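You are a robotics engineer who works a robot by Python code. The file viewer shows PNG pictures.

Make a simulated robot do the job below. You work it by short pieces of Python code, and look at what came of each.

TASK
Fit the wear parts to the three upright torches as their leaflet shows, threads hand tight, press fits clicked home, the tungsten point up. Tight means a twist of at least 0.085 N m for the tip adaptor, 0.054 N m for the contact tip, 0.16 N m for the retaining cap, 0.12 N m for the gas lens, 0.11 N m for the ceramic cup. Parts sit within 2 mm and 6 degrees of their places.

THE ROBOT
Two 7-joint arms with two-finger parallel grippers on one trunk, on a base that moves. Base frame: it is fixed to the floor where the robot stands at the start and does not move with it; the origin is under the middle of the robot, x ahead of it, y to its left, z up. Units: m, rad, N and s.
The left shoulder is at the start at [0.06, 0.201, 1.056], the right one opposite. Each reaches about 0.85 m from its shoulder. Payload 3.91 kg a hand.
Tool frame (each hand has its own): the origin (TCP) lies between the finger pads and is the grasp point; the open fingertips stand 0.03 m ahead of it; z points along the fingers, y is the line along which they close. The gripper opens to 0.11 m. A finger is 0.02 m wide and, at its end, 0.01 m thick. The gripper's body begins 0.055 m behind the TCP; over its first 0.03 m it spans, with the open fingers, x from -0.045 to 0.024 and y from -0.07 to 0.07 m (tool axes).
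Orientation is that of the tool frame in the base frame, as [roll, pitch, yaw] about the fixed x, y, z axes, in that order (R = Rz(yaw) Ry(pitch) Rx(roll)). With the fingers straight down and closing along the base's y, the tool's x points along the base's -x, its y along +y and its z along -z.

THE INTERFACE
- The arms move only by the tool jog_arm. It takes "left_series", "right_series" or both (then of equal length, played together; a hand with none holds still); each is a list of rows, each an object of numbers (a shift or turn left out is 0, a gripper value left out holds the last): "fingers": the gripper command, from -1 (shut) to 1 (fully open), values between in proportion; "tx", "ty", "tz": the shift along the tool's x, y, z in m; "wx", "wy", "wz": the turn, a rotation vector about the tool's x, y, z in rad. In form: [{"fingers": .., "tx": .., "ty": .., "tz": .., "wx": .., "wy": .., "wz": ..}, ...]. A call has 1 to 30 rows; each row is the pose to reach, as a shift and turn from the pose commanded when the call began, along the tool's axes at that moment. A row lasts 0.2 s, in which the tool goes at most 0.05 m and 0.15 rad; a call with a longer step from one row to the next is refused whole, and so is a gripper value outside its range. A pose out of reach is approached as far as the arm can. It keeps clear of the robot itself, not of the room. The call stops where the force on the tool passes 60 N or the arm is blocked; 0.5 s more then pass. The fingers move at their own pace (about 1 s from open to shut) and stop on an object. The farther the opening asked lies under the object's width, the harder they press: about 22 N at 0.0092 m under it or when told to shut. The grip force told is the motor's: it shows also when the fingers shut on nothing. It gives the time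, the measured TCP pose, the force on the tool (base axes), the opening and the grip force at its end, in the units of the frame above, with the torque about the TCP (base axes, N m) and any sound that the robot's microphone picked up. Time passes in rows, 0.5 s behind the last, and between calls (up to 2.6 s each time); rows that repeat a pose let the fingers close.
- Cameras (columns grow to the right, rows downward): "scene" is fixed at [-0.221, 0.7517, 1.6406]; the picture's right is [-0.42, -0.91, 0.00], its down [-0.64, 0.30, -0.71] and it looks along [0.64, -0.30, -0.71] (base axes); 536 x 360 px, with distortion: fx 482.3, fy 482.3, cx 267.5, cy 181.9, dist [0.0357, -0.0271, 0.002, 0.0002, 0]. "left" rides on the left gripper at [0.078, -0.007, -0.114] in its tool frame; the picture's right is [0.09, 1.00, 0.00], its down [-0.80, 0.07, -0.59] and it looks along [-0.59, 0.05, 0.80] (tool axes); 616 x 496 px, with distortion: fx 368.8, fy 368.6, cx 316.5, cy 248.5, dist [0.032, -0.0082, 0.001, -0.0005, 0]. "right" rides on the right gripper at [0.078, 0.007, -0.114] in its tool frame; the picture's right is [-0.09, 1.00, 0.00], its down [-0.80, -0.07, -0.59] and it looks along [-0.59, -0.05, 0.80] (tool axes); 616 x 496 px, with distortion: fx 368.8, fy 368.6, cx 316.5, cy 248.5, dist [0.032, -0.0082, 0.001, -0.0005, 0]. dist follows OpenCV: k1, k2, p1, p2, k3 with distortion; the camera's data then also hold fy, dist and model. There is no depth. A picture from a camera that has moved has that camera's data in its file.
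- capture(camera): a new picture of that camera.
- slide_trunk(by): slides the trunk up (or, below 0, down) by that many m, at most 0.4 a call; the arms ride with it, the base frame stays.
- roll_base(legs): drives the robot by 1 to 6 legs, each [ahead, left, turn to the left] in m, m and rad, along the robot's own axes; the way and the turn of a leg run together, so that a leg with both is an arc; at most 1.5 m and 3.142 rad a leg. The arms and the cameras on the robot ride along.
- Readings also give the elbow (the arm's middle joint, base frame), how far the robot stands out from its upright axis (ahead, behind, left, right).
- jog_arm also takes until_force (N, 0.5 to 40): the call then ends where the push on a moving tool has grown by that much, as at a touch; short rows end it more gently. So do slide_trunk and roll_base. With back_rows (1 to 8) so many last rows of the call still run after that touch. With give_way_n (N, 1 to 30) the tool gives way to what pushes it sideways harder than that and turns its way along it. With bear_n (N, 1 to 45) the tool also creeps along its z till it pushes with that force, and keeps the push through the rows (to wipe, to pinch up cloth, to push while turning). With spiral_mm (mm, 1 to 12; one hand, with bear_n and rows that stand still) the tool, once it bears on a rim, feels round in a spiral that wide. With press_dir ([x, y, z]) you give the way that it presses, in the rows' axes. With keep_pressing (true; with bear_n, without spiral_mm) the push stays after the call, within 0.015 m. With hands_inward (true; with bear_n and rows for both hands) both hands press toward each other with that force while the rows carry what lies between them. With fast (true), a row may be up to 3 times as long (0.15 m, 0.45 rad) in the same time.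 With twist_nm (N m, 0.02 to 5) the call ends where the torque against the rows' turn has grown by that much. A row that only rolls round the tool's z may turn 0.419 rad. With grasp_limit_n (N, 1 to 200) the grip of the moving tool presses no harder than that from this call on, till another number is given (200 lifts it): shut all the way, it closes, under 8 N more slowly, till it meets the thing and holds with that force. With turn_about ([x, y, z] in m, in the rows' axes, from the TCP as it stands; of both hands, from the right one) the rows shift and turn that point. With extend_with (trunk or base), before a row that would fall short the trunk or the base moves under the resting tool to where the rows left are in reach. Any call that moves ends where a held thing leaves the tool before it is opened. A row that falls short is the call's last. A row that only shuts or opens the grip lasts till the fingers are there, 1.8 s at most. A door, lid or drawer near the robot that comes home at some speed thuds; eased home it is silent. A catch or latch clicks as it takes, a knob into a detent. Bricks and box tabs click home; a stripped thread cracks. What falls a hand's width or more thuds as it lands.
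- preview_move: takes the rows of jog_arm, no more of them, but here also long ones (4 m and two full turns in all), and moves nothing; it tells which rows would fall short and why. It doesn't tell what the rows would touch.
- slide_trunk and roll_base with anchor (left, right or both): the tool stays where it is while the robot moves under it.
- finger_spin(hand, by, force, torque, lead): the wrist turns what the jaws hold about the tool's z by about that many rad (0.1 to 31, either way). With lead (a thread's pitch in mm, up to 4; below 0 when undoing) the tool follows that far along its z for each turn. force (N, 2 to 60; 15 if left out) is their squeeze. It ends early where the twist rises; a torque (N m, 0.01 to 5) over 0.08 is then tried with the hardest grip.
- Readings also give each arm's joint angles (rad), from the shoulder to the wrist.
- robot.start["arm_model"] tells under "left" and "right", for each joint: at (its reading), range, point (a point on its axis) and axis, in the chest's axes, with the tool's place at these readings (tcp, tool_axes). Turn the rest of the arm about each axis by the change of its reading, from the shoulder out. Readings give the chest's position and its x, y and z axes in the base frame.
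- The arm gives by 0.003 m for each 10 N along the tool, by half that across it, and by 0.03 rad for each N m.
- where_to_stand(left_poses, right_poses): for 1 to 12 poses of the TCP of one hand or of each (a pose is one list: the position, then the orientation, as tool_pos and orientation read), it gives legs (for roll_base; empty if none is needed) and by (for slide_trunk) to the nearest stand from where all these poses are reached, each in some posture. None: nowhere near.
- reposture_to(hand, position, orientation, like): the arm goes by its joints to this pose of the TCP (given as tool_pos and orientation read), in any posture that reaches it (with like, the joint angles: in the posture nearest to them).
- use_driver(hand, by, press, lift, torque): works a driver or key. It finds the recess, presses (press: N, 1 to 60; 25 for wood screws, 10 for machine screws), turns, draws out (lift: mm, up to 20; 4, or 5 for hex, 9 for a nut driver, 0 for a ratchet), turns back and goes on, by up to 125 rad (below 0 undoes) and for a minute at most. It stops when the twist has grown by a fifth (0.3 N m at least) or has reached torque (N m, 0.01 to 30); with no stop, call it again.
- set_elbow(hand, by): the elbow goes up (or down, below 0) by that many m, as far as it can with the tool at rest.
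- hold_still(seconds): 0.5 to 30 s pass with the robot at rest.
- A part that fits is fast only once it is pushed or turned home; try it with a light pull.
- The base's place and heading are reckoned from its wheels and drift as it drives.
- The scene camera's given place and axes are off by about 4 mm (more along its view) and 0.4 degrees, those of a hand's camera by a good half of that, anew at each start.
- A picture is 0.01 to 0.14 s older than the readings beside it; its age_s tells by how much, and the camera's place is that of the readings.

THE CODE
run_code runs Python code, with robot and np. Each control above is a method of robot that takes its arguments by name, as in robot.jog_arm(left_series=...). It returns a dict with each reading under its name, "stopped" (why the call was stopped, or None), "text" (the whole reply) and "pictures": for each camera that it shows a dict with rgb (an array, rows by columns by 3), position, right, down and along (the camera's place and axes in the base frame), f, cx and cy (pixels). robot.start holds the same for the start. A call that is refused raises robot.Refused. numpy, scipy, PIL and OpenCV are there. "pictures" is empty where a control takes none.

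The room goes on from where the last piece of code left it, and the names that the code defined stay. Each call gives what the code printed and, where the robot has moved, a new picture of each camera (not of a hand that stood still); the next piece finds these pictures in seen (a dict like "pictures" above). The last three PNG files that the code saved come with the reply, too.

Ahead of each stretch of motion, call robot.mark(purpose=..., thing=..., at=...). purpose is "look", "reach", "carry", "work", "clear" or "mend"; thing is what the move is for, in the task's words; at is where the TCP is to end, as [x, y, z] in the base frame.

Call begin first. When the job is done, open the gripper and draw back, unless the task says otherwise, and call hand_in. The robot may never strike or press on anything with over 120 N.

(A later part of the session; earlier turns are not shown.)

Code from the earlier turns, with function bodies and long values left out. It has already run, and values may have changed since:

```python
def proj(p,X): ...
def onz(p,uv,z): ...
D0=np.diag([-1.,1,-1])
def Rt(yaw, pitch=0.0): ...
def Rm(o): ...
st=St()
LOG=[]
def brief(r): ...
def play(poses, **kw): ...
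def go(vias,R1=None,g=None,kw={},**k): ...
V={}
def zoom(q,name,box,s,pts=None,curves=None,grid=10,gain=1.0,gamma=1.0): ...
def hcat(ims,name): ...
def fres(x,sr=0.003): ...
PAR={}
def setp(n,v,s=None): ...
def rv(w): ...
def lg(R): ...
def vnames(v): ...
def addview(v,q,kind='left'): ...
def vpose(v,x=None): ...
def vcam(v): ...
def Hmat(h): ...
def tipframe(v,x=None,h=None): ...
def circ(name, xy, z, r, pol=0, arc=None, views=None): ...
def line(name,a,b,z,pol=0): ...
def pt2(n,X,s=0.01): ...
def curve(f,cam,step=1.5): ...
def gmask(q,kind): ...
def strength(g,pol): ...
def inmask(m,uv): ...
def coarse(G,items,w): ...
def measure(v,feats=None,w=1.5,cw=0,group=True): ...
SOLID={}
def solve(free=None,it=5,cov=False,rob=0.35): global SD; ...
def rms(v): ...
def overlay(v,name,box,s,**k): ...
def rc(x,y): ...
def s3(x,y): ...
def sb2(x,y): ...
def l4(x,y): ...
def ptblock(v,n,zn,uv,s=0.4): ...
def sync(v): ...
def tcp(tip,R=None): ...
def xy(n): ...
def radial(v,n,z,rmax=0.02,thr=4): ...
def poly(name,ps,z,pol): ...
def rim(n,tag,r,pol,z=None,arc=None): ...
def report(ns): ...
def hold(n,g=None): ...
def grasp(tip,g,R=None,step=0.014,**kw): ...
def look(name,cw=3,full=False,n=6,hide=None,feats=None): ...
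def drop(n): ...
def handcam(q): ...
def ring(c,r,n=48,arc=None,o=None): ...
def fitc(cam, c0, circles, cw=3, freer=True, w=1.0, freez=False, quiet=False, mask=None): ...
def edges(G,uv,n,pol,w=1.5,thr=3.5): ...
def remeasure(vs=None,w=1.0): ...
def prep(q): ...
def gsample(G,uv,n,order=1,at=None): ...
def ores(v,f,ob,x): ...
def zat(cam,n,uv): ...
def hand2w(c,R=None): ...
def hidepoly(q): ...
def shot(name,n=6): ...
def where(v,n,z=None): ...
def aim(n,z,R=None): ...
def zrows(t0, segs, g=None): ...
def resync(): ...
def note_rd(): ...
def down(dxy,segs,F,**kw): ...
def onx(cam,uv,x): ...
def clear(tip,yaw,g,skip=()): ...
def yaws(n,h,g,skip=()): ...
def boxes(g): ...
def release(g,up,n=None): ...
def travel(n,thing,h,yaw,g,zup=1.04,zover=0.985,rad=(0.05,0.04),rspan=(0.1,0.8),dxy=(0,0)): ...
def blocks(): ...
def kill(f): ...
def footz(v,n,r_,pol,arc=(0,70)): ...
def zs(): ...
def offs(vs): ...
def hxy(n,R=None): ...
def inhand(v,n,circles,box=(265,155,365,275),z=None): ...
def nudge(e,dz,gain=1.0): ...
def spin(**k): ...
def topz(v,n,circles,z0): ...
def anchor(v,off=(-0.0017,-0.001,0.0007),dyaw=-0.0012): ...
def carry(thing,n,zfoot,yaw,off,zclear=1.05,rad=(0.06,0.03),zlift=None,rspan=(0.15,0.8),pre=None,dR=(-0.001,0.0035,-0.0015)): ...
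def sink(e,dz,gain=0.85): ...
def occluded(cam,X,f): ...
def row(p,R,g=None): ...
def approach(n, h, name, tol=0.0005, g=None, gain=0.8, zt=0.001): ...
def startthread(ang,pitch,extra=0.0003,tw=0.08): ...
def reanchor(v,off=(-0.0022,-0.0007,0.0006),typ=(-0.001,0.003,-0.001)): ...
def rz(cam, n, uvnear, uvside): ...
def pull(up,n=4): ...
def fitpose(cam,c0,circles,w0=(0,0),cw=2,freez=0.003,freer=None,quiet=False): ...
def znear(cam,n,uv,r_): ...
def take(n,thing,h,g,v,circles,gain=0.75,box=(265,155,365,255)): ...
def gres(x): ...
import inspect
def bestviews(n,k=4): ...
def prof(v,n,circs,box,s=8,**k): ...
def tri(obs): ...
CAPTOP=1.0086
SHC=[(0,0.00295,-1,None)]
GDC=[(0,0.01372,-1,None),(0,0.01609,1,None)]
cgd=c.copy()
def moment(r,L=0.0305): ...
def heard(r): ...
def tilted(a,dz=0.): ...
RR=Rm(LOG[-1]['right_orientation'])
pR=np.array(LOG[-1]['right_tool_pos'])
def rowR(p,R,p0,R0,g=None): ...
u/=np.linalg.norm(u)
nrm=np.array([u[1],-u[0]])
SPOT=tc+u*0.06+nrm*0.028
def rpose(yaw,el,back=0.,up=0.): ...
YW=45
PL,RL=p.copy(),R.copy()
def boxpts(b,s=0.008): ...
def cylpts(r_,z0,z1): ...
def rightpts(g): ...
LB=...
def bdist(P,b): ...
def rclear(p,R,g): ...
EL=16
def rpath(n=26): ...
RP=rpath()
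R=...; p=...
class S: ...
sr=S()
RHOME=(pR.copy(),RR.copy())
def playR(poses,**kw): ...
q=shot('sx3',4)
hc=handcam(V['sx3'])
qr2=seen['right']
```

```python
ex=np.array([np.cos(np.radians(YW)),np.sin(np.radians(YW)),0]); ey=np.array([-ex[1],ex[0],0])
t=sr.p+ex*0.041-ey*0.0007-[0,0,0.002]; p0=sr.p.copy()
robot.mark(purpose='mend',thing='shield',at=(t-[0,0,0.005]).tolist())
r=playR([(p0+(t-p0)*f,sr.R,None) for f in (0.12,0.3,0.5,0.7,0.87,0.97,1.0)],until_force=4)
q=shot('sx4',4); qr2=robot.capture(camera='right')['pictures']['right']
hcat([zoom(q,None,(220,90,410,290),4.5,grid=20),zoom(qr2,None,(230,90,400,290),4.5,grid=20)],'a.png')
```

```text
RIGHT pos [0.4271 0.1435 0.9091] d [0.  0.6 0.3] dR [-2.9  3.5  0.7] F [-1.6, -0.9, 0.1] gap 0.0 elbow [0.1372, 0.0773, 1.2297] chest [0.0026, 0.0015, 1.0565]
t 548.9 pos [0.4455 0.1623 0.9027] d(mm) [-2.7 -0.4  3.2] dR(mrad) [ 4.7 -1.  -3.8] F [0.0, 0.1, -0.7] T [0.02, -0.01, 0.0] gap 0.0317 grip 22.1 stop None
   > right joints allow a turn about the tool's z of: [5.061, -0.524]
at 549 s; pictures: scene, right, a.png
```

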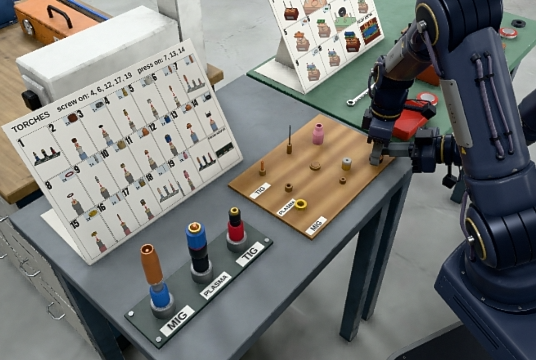

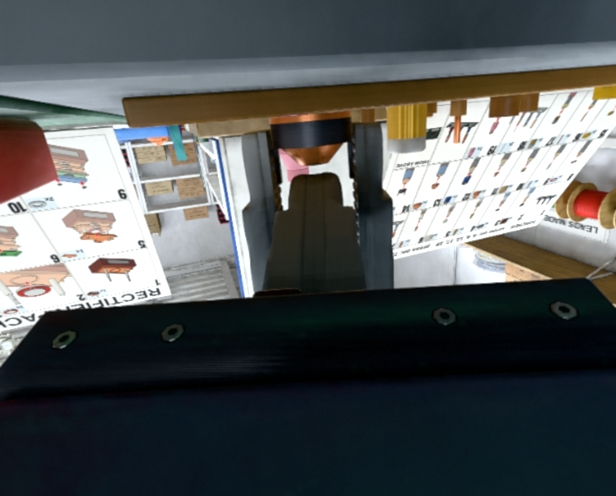

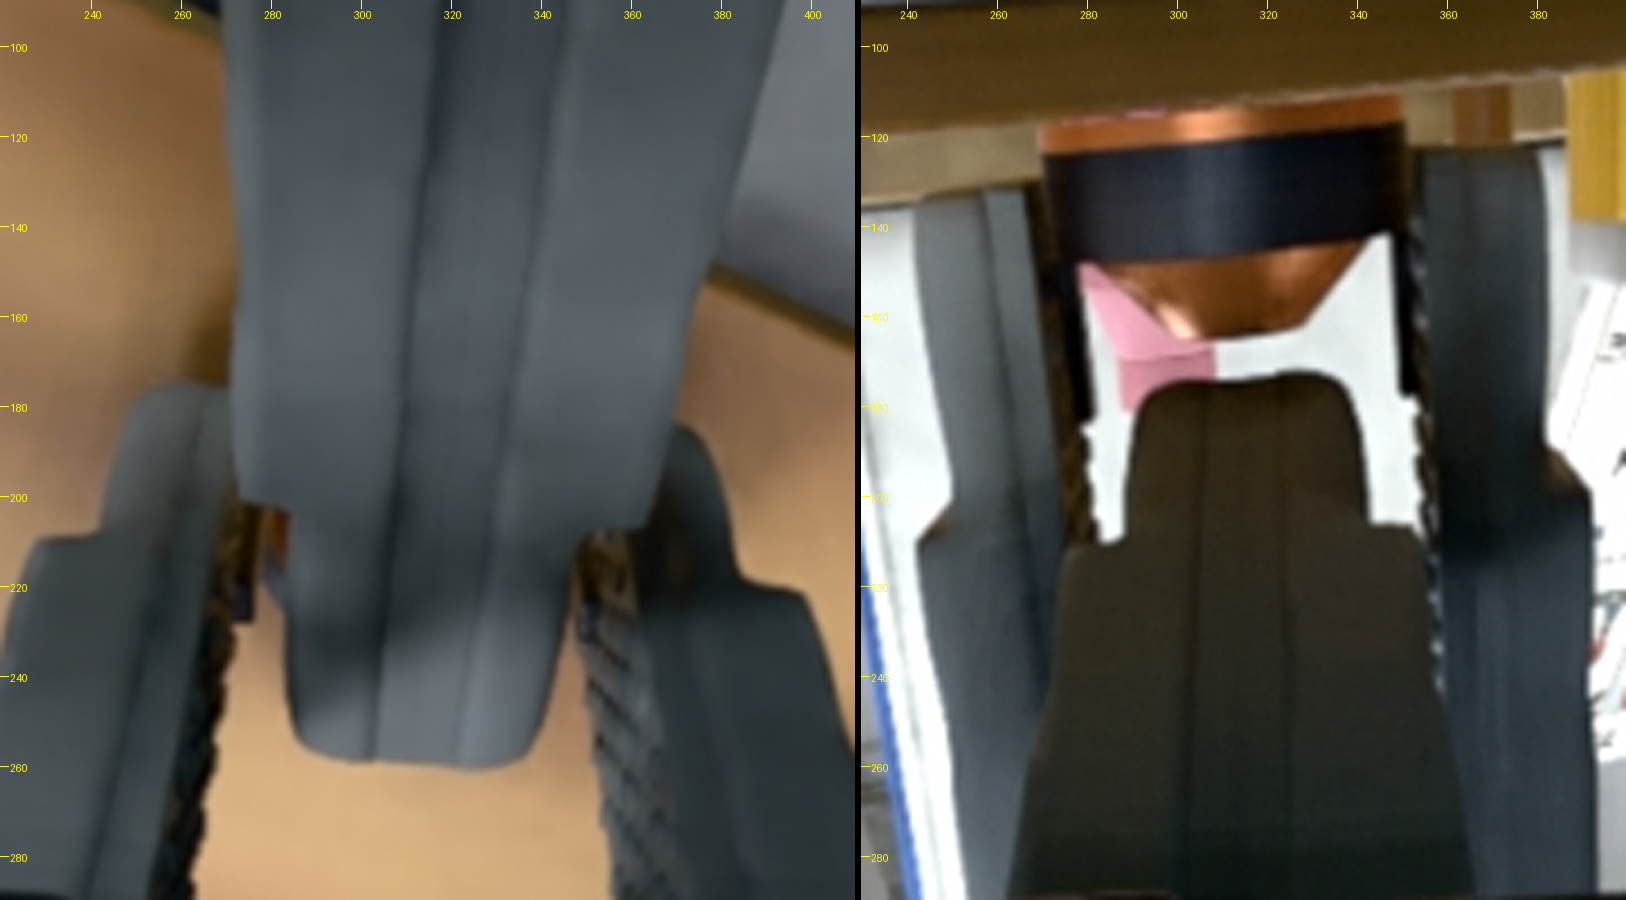

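```python
print(np.round(onz(handcam(V['sx4']),(312,260),0.0365)*1e3,1))
p0=sr.p.copy()
r=playR([(p0-[0,0,z],sr.R,None) for z in (0.002,0.004,0.0055,0.007,0.008,0.008)])
assert not r['stopped'] and 2<r['right_contact_force'][2]<30
robot.mark(purpose='mend',thing='stand-off guide',at=(st.p+[0,0,0.008]).tolist())
r=pull(0.007,n=5); print('right F',r['right_contact_force'])
q=shot('sx5',4); qr2=robot.capture(camera='right')['pictures']['right']
hcat([zoom(q,None,(220,90,410,290),4.5,grid=20),zoom(qr2,None,(230,90,400,290),4.5,grid=20)],'a.png')
```

```text
[ 4.8  0.5 36.5]
RIGHT pos [0.4273 0.1434 0.9029] d [0.2 0.5 2.1] dR [ 7.2 -4.7  0.5] F [-0.9, 0.8, 5.6] gap 0.0 elbow [0.1415, 0.084, 1.2238] chest [0.0024, 0.0014, 1.0565]
t 550.3 pos [0.4455 0.1621 0.9025] d(mm) [-2.7 -0.6  3. ] dR(mrad) [ 9.6 -1.7 -4.8] F [-0.3, -0.5, -0.4] T [0.04, 0.03, -0.03] gap 0.0317 grip 22.1 stop None
   > right joints allow a turn about the tool's z of: [5.061, -0.349]
t 551.5 pos [0.4462 0.1623 0.9083] d(mm) [-2.  -0.4  1.8] dR(mrad) [ 3.2 -2.4 -4.8] F [0.4, -0.3, 0.1] T [-0.04, 0.03, 0.0] gap 0.0317 grip 21.4 stop None
   > left joints allow a turn about the tool's z of: [4.712, -1.571]
   > heard: pop
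right F [1.0, 0.5, 6.2]
at 552 s; pictures: scene, right, left, a.png
```

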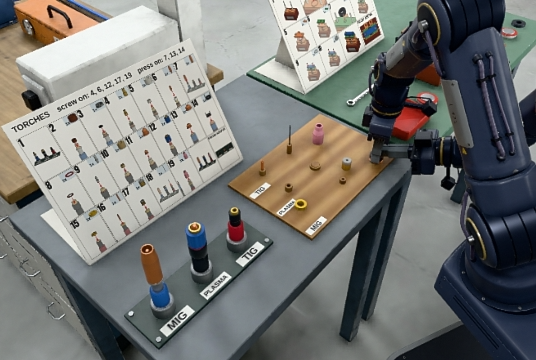

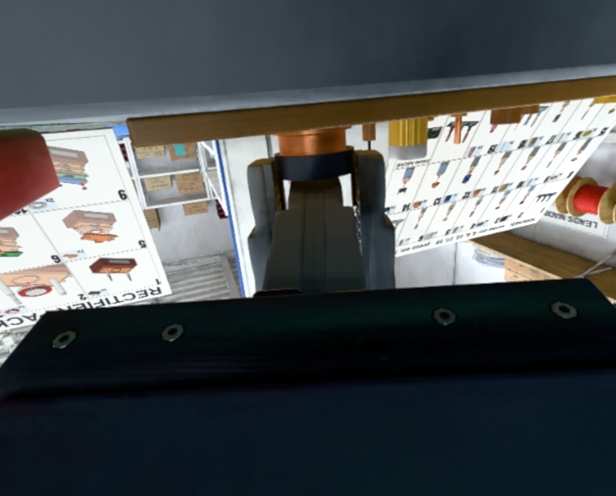

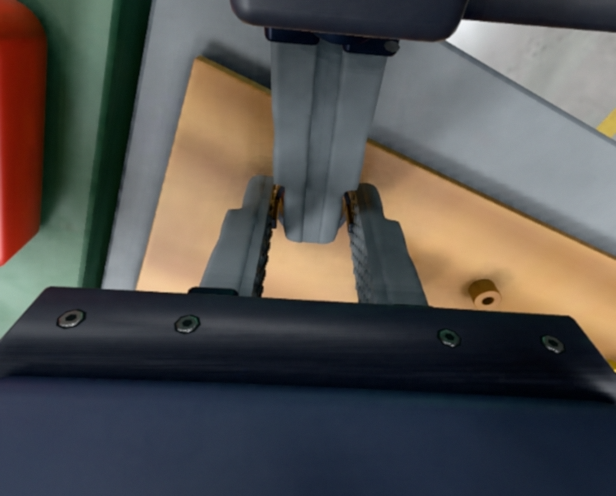

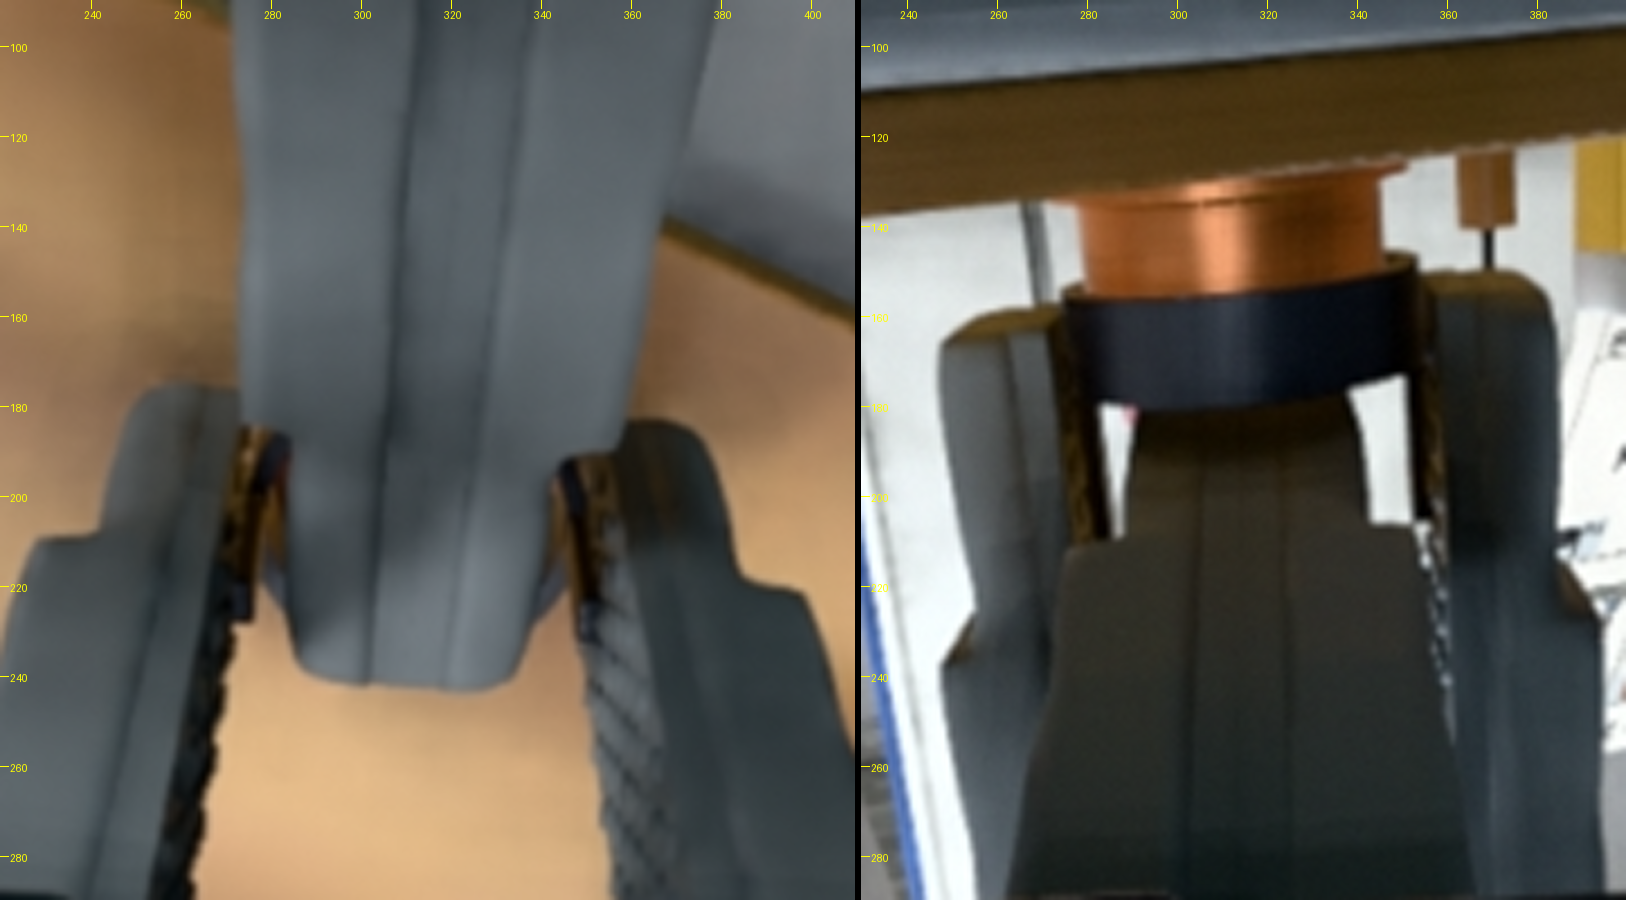

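```python
robot.mark(purpose='clear',thing='shield',at=RHOME[0].tolist())
p0=sr.p.copy(); p1=RP[-1][0]
out=[(p0+[0,0,0.004],sr.R,None),(p0+[0,0,0.008]-ex*0.002,sr.R,None),(p0+[0,0,0.0105]-ex*0.012,sr.R,None),(p0+[0,0,0.011]-ex*0.028,sr.R,None),(RP[23][0]+ex*0.004,RP[23][1],None)]
back=[RP[i] for i in (22,20,18,16,14,12,10,8,6,4,2,1)]+[(RHOME[0],RHOME[1],0.11)]
ps=out+[(p,R,g if g>0 else None) for p,R,g in back]
for i in range(1,len(ps)): assert np.linalg.norm(ps[i][0]-ps[i-1][0])<0.049 and np.linalg.norm(lg(ps[i][1]@ps[i-1][1].T))<0.148,i
r=playR(ps)
look('sx6',cw=3); p,R=tipframe('sx6'); print('tip over tray',p[2]-zs())
hc=handcam(V['sx6']); x=fitpose(hc,cgd,GDC)
cs_,_=fitc(vcam('sx6'),[*SPOT,zs()+0.0187],SHC)
zoom(V['sx6'],'a.png',(240,120,390,260),6)
```

```text
RIGHT pos [ 0.377  -0.0015  1.2088] d [-0.4 -1.3 -1.5] dR [ 3.2 -4.   1.2] F [-0.2, -0.6, 0.1] gap 0.1099 elbow [0.1611, -0.2265, 1.3773] chest [0.0012, 0.0013, 1.0561]
t 556.6 pos [0.4459 0.1623 0.9101] d(mm) [-2.3 -0.4  3.6] dR(mrad) [ 6.1 -5.2 -3.8] F [-0.6, 0.7, 0.4] T [0.01, 0.0, 0.0] gap 0.0317 grip 21.9 stop None
   > right joints allow a turn about the tool's z of: [2.269, -4.189]
sx6 fit (2, 0.123) tip [0.4455 0.1621 0.8817] tilt [3.8 4.9] off [-2.71 -0.63  3.17] dR [ 4.9 -3.8 -3.1]
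tip over tray 0.012441991455495294
  centre [0.11 0.14 5.76] tilt deg [-1.1  0.3] r [13.72 16.09] med 0.044
  circle at [445.51 161.82 887.92] r [2.88] n [23] med mm 0.027
at 557 s; pictures: scene, right, a.png
```

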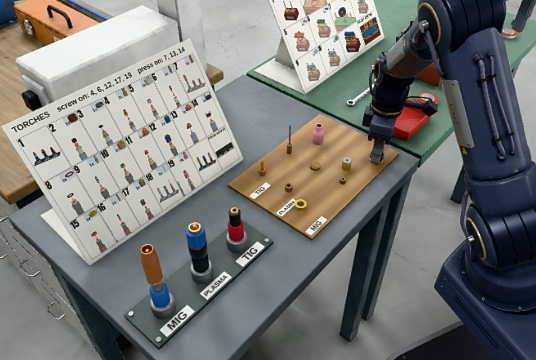

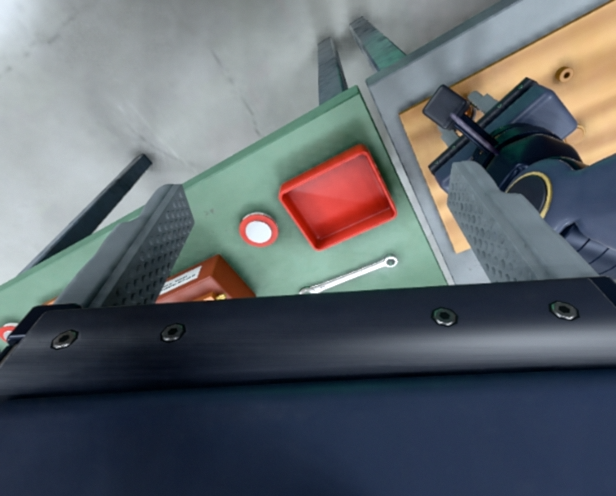

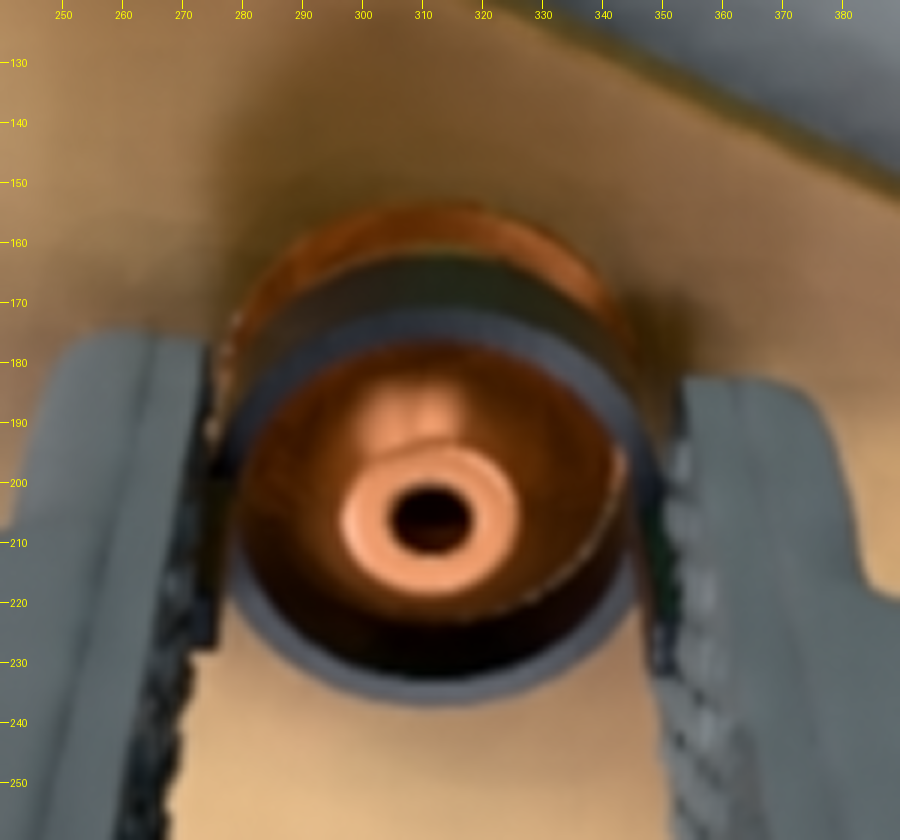

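```python
SH2=cs_[:2].copy(); Y2=35; e2=np.array([np.cos(np.radians(Y2)),np.sin(np.radians(Y2)),0])
GD2=SH2+0.055*e2[:2]
st.held=(np.array([cgd[0],cgd[1],-0.00247]),[(0,0.0086,0.0161)])
Rl=Rt(Y2); st.off=np.array([-2.7,-0.6,2.4])*1e-3
t=tcp(np.r_[GD2,zs()+0.0035]-Rl@D0@st.held[0],Rl)
robot.mark(purpose='mend',thing='stand-off guide',at=t.tolist())
a=st.p+[0,0,0.024]; b=t.copy(); b[2]=a[2]
r=go([a,b,t],Rl,rad=(0.012,0.015),step=0.018,rspan=(0.25,0.8))
r=down((0,0),[(0.006,0.001)],2)
look('sx7',cw=5); p,R=tipframe('sx7'); print('foot',p+R@D0@st.held[0]-np.r_[GD2,zs()])
cs_,_=fitc(vcam('sx7'),[*SH2,zs()+0.0187],SHC)
overlay('sx7','a.png',(0,0,616,330),1.8,grid=50)
```

```text
t 558.5 pos [0.4911 0.192  0.9027] d(mm) [-2.4 -2.   1.9] dR(mrad) [ 7.  -3.7 -1.3] F [0.0, -0.8, 0.4] T [0.02, 0.0, -0.01] gap 0.0317 grip 21.8 stop None
   > left joints allow a turn about the tool's z of: [4.363, -2.793]
t 560.2 pos [0.4905 0.1929 0.8997] d(mm) [-3.  -1.1 -1.1] dR(mrad) [ 7.  -3.7 -1.3] F [-0.7, -0.4, -0.3] T [-0.02, -0.03, -0.03] gap 0.0317 grip 21.9 stop stopped in row 6 (left hand): the force on the tool changed by as much as was asked; the commanded pose now lies on the row's line, as far along as the tool got
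   > left joints allow a turn about the tool's z of: [4.363, -2.793]
   > stopped in row 6 (left hand): the force on the tool changed by as much as was asked; the commanded pose now lies on the row's line, as far along as the tool got
sx7 fit (4, 0.119) tip [0.4905 0.1935 0.8719] tilt [6.1 6. ] off [-3.01 -0.51  2.06] dR [ 6.  -6.  -0.7]
foot [-0.0003  0.0001  0.0002]
  circle at [445.45 161.68 887.92] r [2.94] n [23] med mm 0.028
at 560 s; pictures: scene, left, a.png
```

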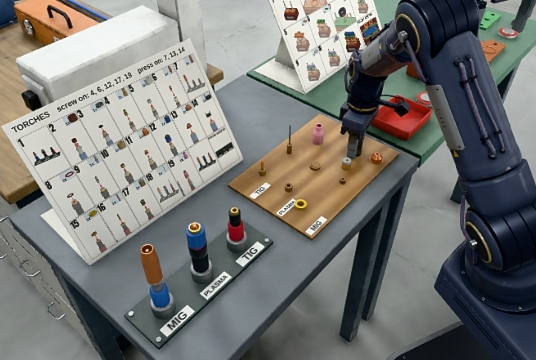

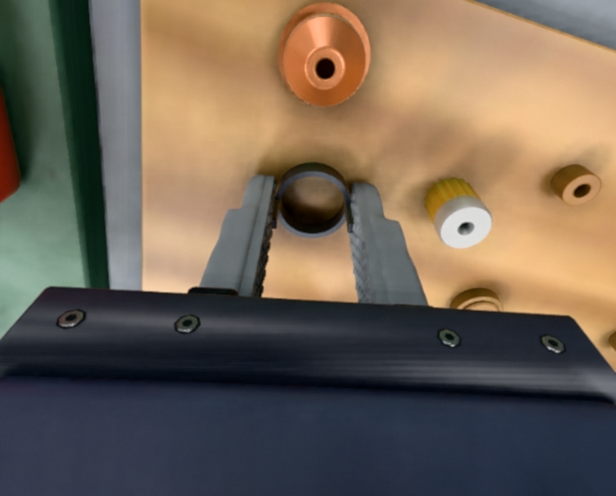

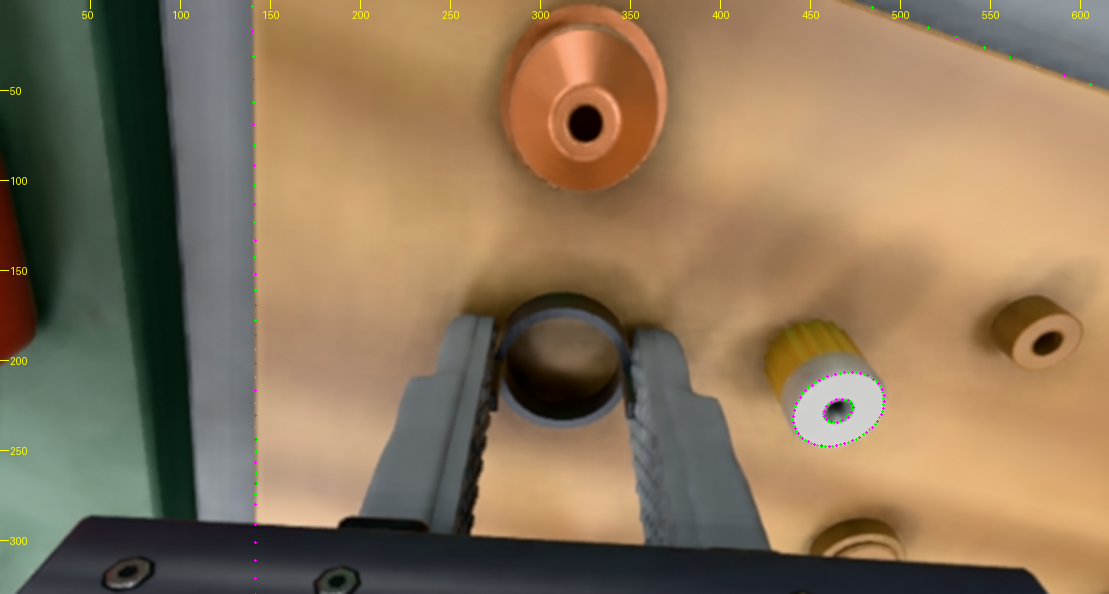

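```python
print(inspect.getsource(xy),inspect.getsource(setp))
for n,pxy,z in (('shb',cs_[:2],zs()+0.0187),('gdb',GD2+[-0.0003,0.0001],zs()+0.0086)):
    setp(n+'.x',float(pxy[0]),0.001); setp(n+'.y',float(pxy[1]),0.001); setp(n+'.z',float(z),0.001)
print(xy('shb'),xy('gdb'))
release(0.044,0.002,'stand-off guide')
t=tcp([*hxy('shb'),zs()+0.0042])
robot.mark(purpose='mend',thing='shield',at=t.tolist())
r=go([st.p+[0,0,0.002]-e2*0.008,t+[0,0,0.0003]+e2*0.008,t],step=0.02,rad=0.005)
look('sx8',cw=4); p,R=tipframe('sx8'); e=p-np.r_[hxy('shb'),zs()+0.0039]; print('off by',np.round(e*1e3,2))
c,_=fitc(handcam(V['sx8']),[0,0,zs()+0.0187-p[2]],SHC,cw=6)
cg_,_=fitc(vcam('sx8'),[*xy('gdb'),PAR['gdb.z']],GDC)
zoom(V['sx8'],'a.png',(200,100,430,310),4)
```

```text
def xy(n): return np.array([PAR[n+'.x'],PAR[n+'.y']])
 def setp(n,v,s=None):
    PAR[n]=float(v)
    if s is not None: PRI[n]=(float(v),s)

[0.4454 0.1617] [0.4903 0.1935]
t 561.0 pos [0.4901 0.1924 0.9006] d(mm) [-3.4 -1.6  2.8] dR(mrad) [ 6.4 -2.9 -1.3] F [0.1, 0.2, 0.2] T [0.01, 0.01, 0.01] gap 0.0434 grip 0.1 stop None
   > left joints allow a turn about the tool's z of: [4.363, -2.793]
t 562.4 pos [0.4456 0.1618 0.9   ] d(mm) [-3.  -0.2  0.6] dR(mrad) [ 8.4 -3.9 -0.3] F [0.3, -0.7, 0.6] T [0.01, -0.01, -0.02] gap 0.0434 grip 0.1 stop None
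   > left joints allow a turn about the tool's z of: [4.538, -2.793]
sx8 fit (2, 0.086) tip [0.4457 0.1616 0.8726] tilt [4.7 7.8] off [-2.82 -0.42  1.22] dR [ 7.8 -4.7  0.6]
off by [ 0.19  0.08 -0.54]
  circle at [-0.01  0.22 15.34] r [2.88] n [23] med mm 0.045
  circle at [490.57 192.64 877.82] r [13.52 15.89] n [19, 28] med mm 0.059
at 562 s; pictures: scene, left, a.png
```

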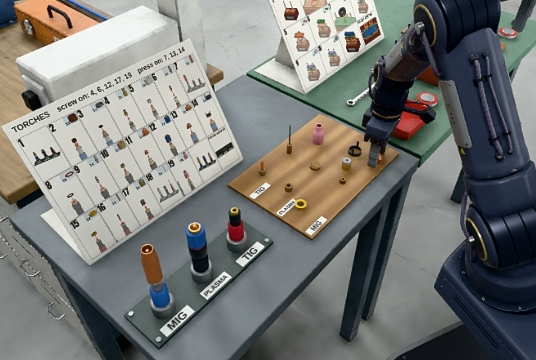

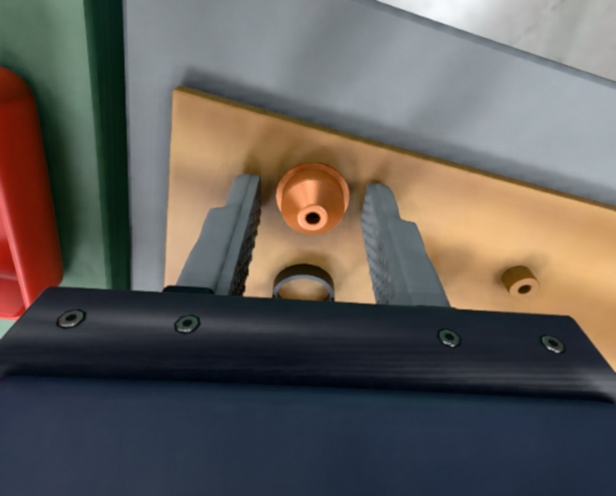

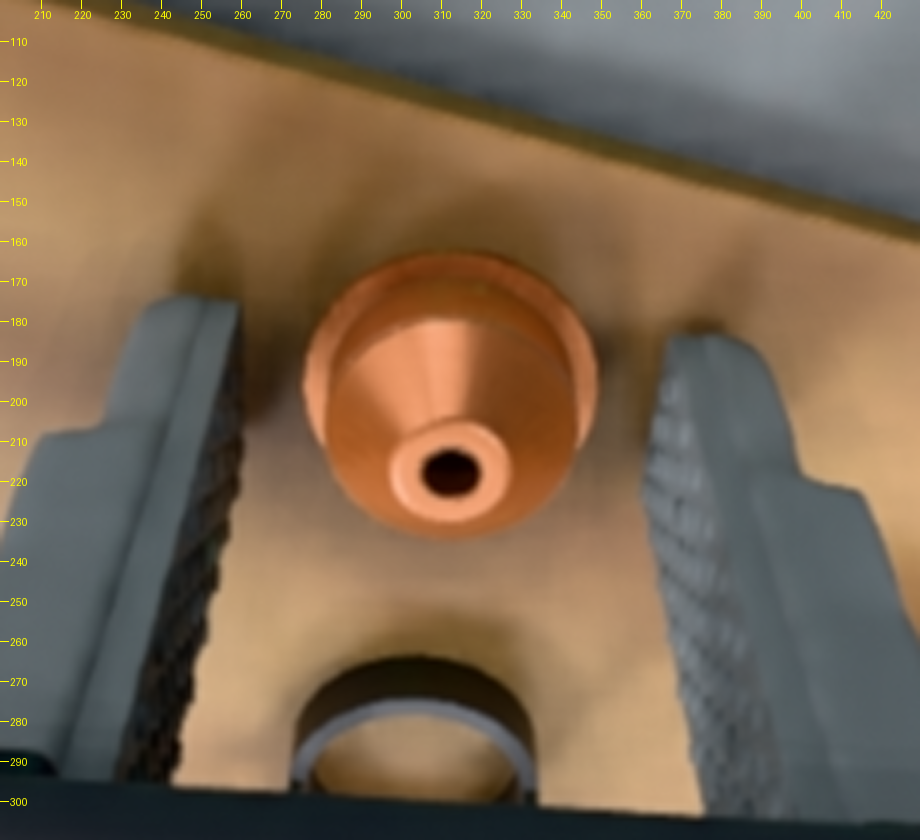

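```python
t=st.p+[0,0,0.0008]
r=play([(t,st.R,None),(t,st.R,0.012)])
assert abs(r['left_finger_gap']-0.0262)<0.001
look('sx9',cw=3); p,R=tipframe('sx9'); h=p[2]-zs(); print('tip over tray',h)
c,_=fitc(handcam(V['sx9']),[0,0,0.0187-h],SHC,cw=4); csh=c.copy()
st.held=(np.array([c[0],c[1],-h]),[(0,0.002,0.0158),(0.002,0.0115,0.0133),(0.0115,0.019,0.009)])
w_pick=lg(R@Rt(Y2).T); print('tilt at pick',np.round(w_pick*1e3,1))
r=carry('shield','PLA',1.018,25,(-3.0,-1.0,3.8),zclear=1.045,zlift=1.02,dR=(0.005,-0.0045,-0.004))
look('p38',cw=4); e=where('p38','PLA'); print('foot over ring',e[2]+PAR['PLA.z']-CAPTOP)
def parttilt(v,wp,yp):
    R=tipframe(v)[1]; Rp=rv(wp)@Rt(yp); ax=R@Rp.T@np.array([0,0,1.]); w=np.array([-ax[1],ax[0]]); print('  part tilt mrad (about x, y)',np.round(w*1e3,1)); return w
w=parttilt('p38',w_pick,Y2)
```

```text
t 563.2 pos [0.4453 0.1593 0.9017] d(mm) [-3.3 -2.7  1.5] dR(mrad) [ 5.8 -2.   0.7] F [-0.3, 0.1, -0.1] T [0.01, 0.0, -0.03] gap 0.0264 grip 21.9 stop None
   > left joints allow a turn about the tool's z of: [4.538, -2.793]
sx9 fit (2, 0.119) tip [0.4459 0.1608 0.8728] tilt [2.2 5.3] off [-2.63 -1.28  0.67] dR [ 5.3 -2.2 -0. ]
tip over tray 0.003608793482025141
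  circle at [-0.06  0.06 15.09] r [2.88] n [23] med mm 0.056
tilt at pick [ 5.3 -2.2 -0. ]
t 568.0 pos [0.3112 0.6428 1.0499] d(mm) [-4.6 -1.2  4.1] dR(mrad) [ 5.3 -5.3 -1.7] F [-0.1, -0.4, 0.9] T [0.01, -0.04, 0.0] gap 0.0264 grip 22.2 stop None
   > left joints allow a turn about the tool's z of: [2.443, -4.189]
p38 fit (21, 0.064) tip [0.3119 0.6426 1.0209] tilt [6.2 4.4] off [-3.87 -1.37  3.08] dR [ 4.4 -6.2 -2.8]
  part foot from PLA [-0.86 -0.37 35.35]
foot over ring 0.008677066699725788
  part tilt mrad (about x, y) [-0.4 -3.1]
at 568 s; pictures: scene, left
```

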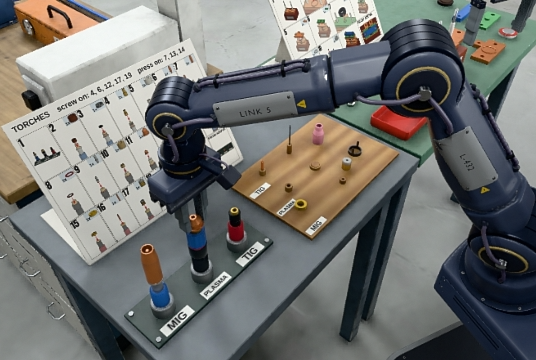

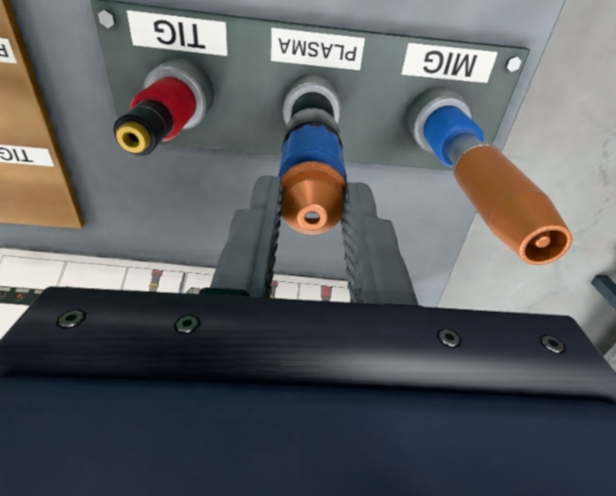

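```python
def sink2(e,dz,w,gain=0.7):
    t=st.p-np.r_[e[:2]*gain,dz]; p0,R0_=st.p.copy(),st.R.copy(); w=np.r_[w,0]; t=t+np.cross(w,[0,0,0.03])
    return play([(p0+(t-p0)*np.array([g_,g_,f]),rv(w*g_)@R0_,None) for f,g_ in ((0.3,0.7),(0.65,1),(0.9,1),(1,1))])
r=sink2(e,0.0062,[0,0.004],0.6)
look('p39',cw=3); e=where('p39','PLA'); print('foot over ring',e[2]+PAR['PLA.z']-CAPTOP); w=parttilt('p39',w_pick,Y2)
```

```text
t 569.1 pos [0.3136 0.6435 1.0436] d(mm) [-2.8 -0.7  4. ] dR(mrad) [ 5.3 -9.3 -1.7] F [0.1, -0.7, -0.4] T [0.04, -0.01, 0.01] gap 0.0264 grip 22.0 stop None
   > left joints allow a turn about the tool's z of: [2.443, -4.189]
p39 fit (21, 0.071) tip [0.3142 0.6427 1.0159] tilt [5.8 3.9] off [-2.11 -1.55  4.31] dR [ 4.  -9.8 -2.8]
  part foot from PLA [ 1.42 -0.33 30.39]
foot over ring 0.00371416960704396
  part tilt mrad (about x, y) [-0.9 -2.7]
at 569 s; pictures: scene, left
```

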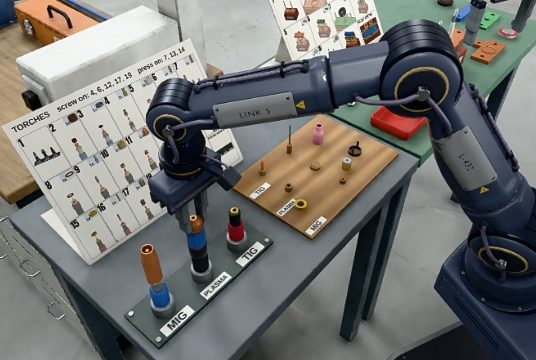

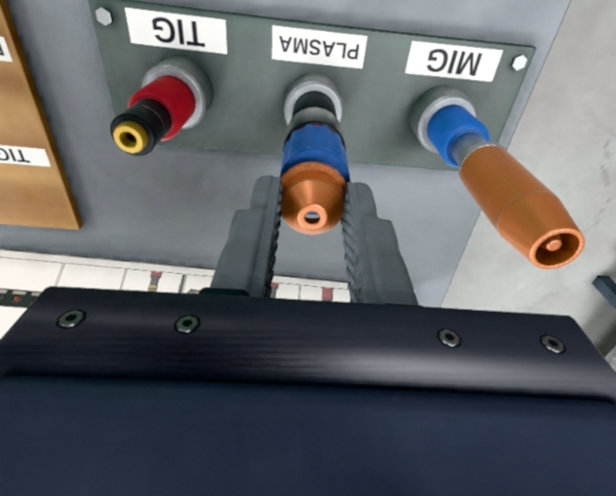

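```python
robot.mark(purpose='mend',thing='shield',at=(st.p-[0,0,0.009]).tolist())
r=down((-0.0008,0.0),[(0.014,0.001)],5)
look('p40',cw=3); e=where('p40','PLA'); print('foot over ring',e[2]+PAR['PLA.z']-CAPTOP); print('moment',moment(r,0.0316))
z,cam=topz('p40','PLA',SHC,1.022)
```

```text
t 571.7 pos [0.3128 0.644  1.0366] d(mm) [-3.6 -0.2 -3. ] dR(mrad) [ 3.6 -5.6 -1.7] F [-2.5, -0.4, -1.7] T [0.01, 0.1, 0.03] gap 0.0264 grip 21.8 stop stopped in row 10 (left hand): the force on the tool changed by as much as was asked; the commanded pose now lies on the row's line, as far along as the tool got
   > left joints allow a turn about the tool's z of: [2.443, -4.189]
   > heard: snap
   > stopped in row 10 (left hand): the force on the tool changed by as much as was asked; the commanded pose now lies on the row's line, as far along as the tool got
p40 fit (20, 0.07) tip [0.3126 0.6429 1.0076] tilt [0.9 2.6] off [-2.95 -1.3   3.01] dR [ 2.6 -4.9 -2.5]
  part foot from PLA [-0.24 -0.09 22.08]
foot over ring -0.004588950733154018
moment [0.023 0.021 0.03 ]
  circle at [ 312.83  643.04 1022.  ] r [2.97] n [23] med mm 0.049
  top at 1.02216 side miss mm [ 0.02 -0.04]
at 572 s; pictures: scene, left
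```

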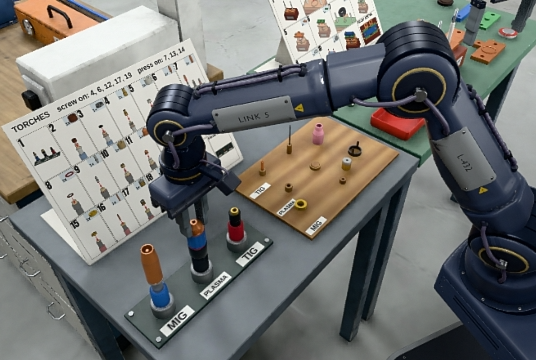

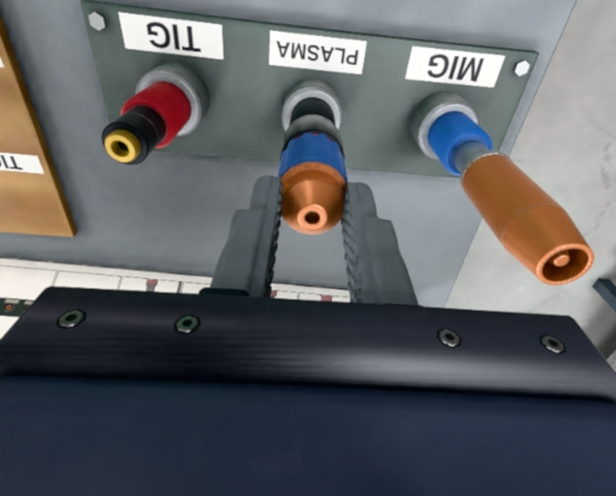

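```python
robot.mark(purpose='work',thing='shield',at=st.p.tolist())
r=pull(0.001,n=1)
look('p41',cw=3); z,cam=topz('p41','PLA',SHC,1.022); print('moment',moment(r,0.0316))
SOLID['gdb']=lambda:(*xy('gdb'),[(0.869,0.892,0.0162)])
PAR['gdb.x'],PAR['gdb.y']=0.4904,0.1931
print(clear([*xy('gdb'),zs()+0.002],35,0.044,('gdb',)))
```

```text
t 572.3 pos [0.3127 0.6439 1.0366] d(mm) [-2.9 -0.3  3. ] dR(mrad) [ 5.8 -5.7 -1.7] F [-1.7, 1.6, -3.3] T [0.0, 0.02, -0.02] gap 0.0264 grip 22.0 stop None
   > left joints allow a turn about the tool's z of: [2.443, -4.189]
p41 fit (20, 0.074) tip [0.3125 0.6429 1.0076] tilt [1.7 4.5] off [-2.98 -1.36  2.04] dR [ 4.5 -5.7 -2.5]
  circle at [ 312.8   642.97 1022.  ] r [2.98] n [23] med mm 0.053
  top at 1.02207 side miss mm [ 0.04 -0.08]
moment [-0.051 -0.034 -0.02 ]
(13.0, 'lens')
at 572 s; pictures: scene
```

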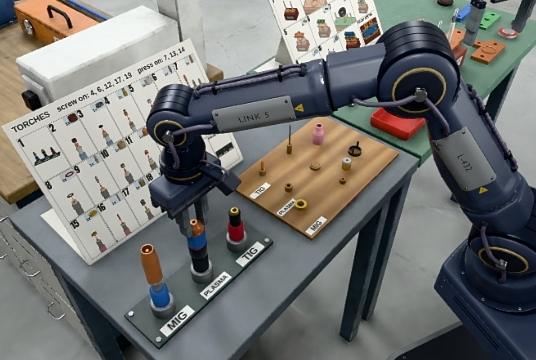

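```python
release(0.036,0.04,'shield')
st.off=np.array([-3.0,-0.8,2.0])*1e-3
r=travel('gdb','stand-off guide',0.034,35,0.044,zup=1.05,zover=0.975)
look('gd4',cw=7); cg_,_=fitc(vcam('gd4'),[*xy('gdb'),PAR['gdb.z']],GDC)
PAR['gdb.x'],PAR['gdb.y']=cg_[:2]; print(tipframe('gd4')[0]-np.r_[xy('gdb'),zs()])
overlay('gd4','a.png',(0,0,616,330),1.8,grid=50)
```

```text
t 573.2 pos [0.3133 0.6423 1.039 ] d(mm) [-2.3 -1.9  5.4] dR(mrad) [ 5.4 -4.8 -1.7] F [0.1, -0.3, 0.6] T [0.02, 0.03, -0.03] gap 0.0362 grip 0.1 stop None
   > left joints allow a turn about the tool's z of: [2.443, -4.189]
t 577.7 pos [0.4895 0.192  0.9327] d(mm) [-3.9 -1.9  4.2] dR(mrad) [10.3 -5.  -6.2] F [-0.4, -0.4, 0.7] T [0.02, -0.03, 0.02] gap 0.0439 grip 0.1 stop None
   > left joints allow a turn about the tool's z of: [4.363, -2.793]
gd4 fit (4, 0.114) tip [0.4904 0.1925 0.9041] tilt [5.3 8.9] off [-3.   -1.37  3.61] dR [ 9.  -5.3 -6.9]
  circle at [490.72 192.85 877.82] r [13.7  16.12] n [54, 29] med mm 0.054
[-0.0003 -0.0003  0.0349]
at 578 s; pictures: scene, left, a.png
```

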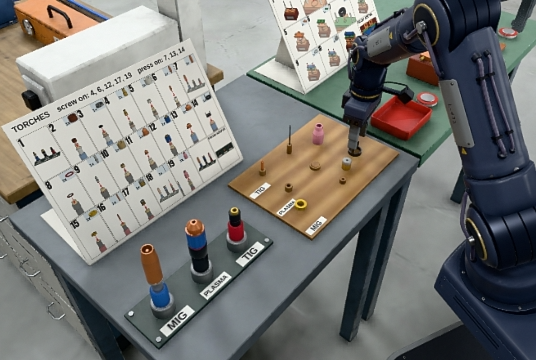

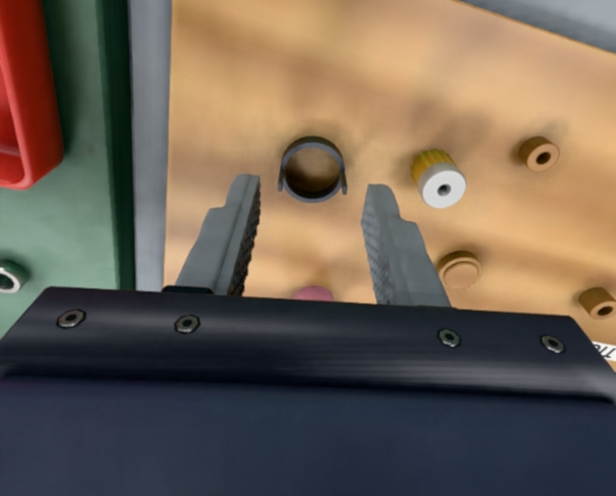

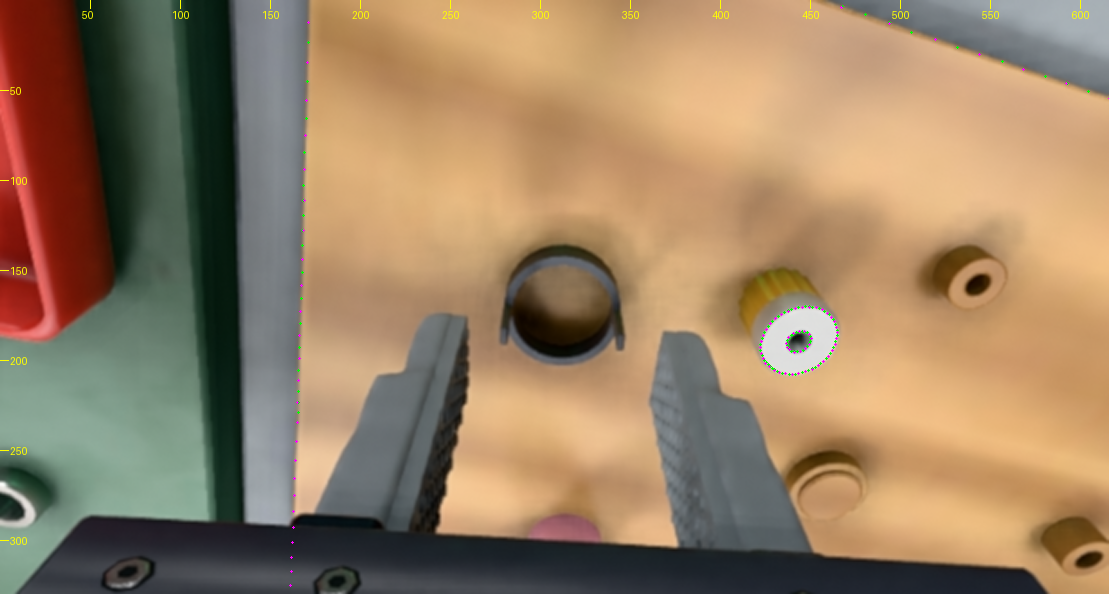

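```python
robot.mark(purpose='reach',thing='stand-off guide',at=tcp([*xy('gdb'),zs()+0.003]).tolist())
st.off[2]-=0.0005
e=approach('gdb',0.003,'gd5',g=0.0262,tol=0.0012,zt=0.0008)
SOLID.pop('gdb'); look('gd6',cw=3); p,R=tipframe('gd6'); h=p[2]-zs(); print('tip over tray',h)
c=inhand('gd6','gdb',GDC,box=(255,140,370,255)); cgd=c.copy()
w_pick=lg(R@Rt(35).T); print('tilt at pick',np.round(w_pick*1e3,1))
```

```text
t 579.3 pos [0.4906 0.1925 0.9004] d(mm) [-3.2 -1.5  3.3] dR(mrad) [10.3 -5.  -6.2] F [0.1, 1.3, 0.2] T [-0.02, -0.01, 0.0] gap 0.0439 grip 0.0 stop None
   > left joints allow a turn about the tool's z of: [4.363, -2.793]
gd5 fit (4, 0.085) tip [0.4909 0.193  0.8713] tilt [5.9 9.1] off [-2.94 -1.04  2.15] dR [ 9.1 -5.9 -6.5]
  off by [ 0.06  0.33 -0.97]
t 580.2 pos [0.4897 0.1934 0.9007] d(mm) [-4.1 -0.4  2.8] dR(mrad) [10.3 -5.  -6.2] F [-0.7, -0.4, 0.0] T [0.02, 0.01, 0.0] gap 0.0319 grip 12.5 stop None
   > left joints allow a turn about the tool's z of: [4.363, -2.793]
gd6 fit (4, 0.089) tip [0.4909 0.1936 0.8716] tilt [5.3 9.1] off [-2.85 -0.14  1.73] dR [ 9.2 -5.3 -7.6]
tip over tray 0.002392124433797549
  expected [-0.57 -0.51  6.22]
  circle at [-0.44  0.06  6.22] r [13.66 16.14] n [55, 29] med mm 0.042
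tilt at pick [ 9.2 -5.3 -7.6]
at 580 s; pictures: scene, left, a.png
```

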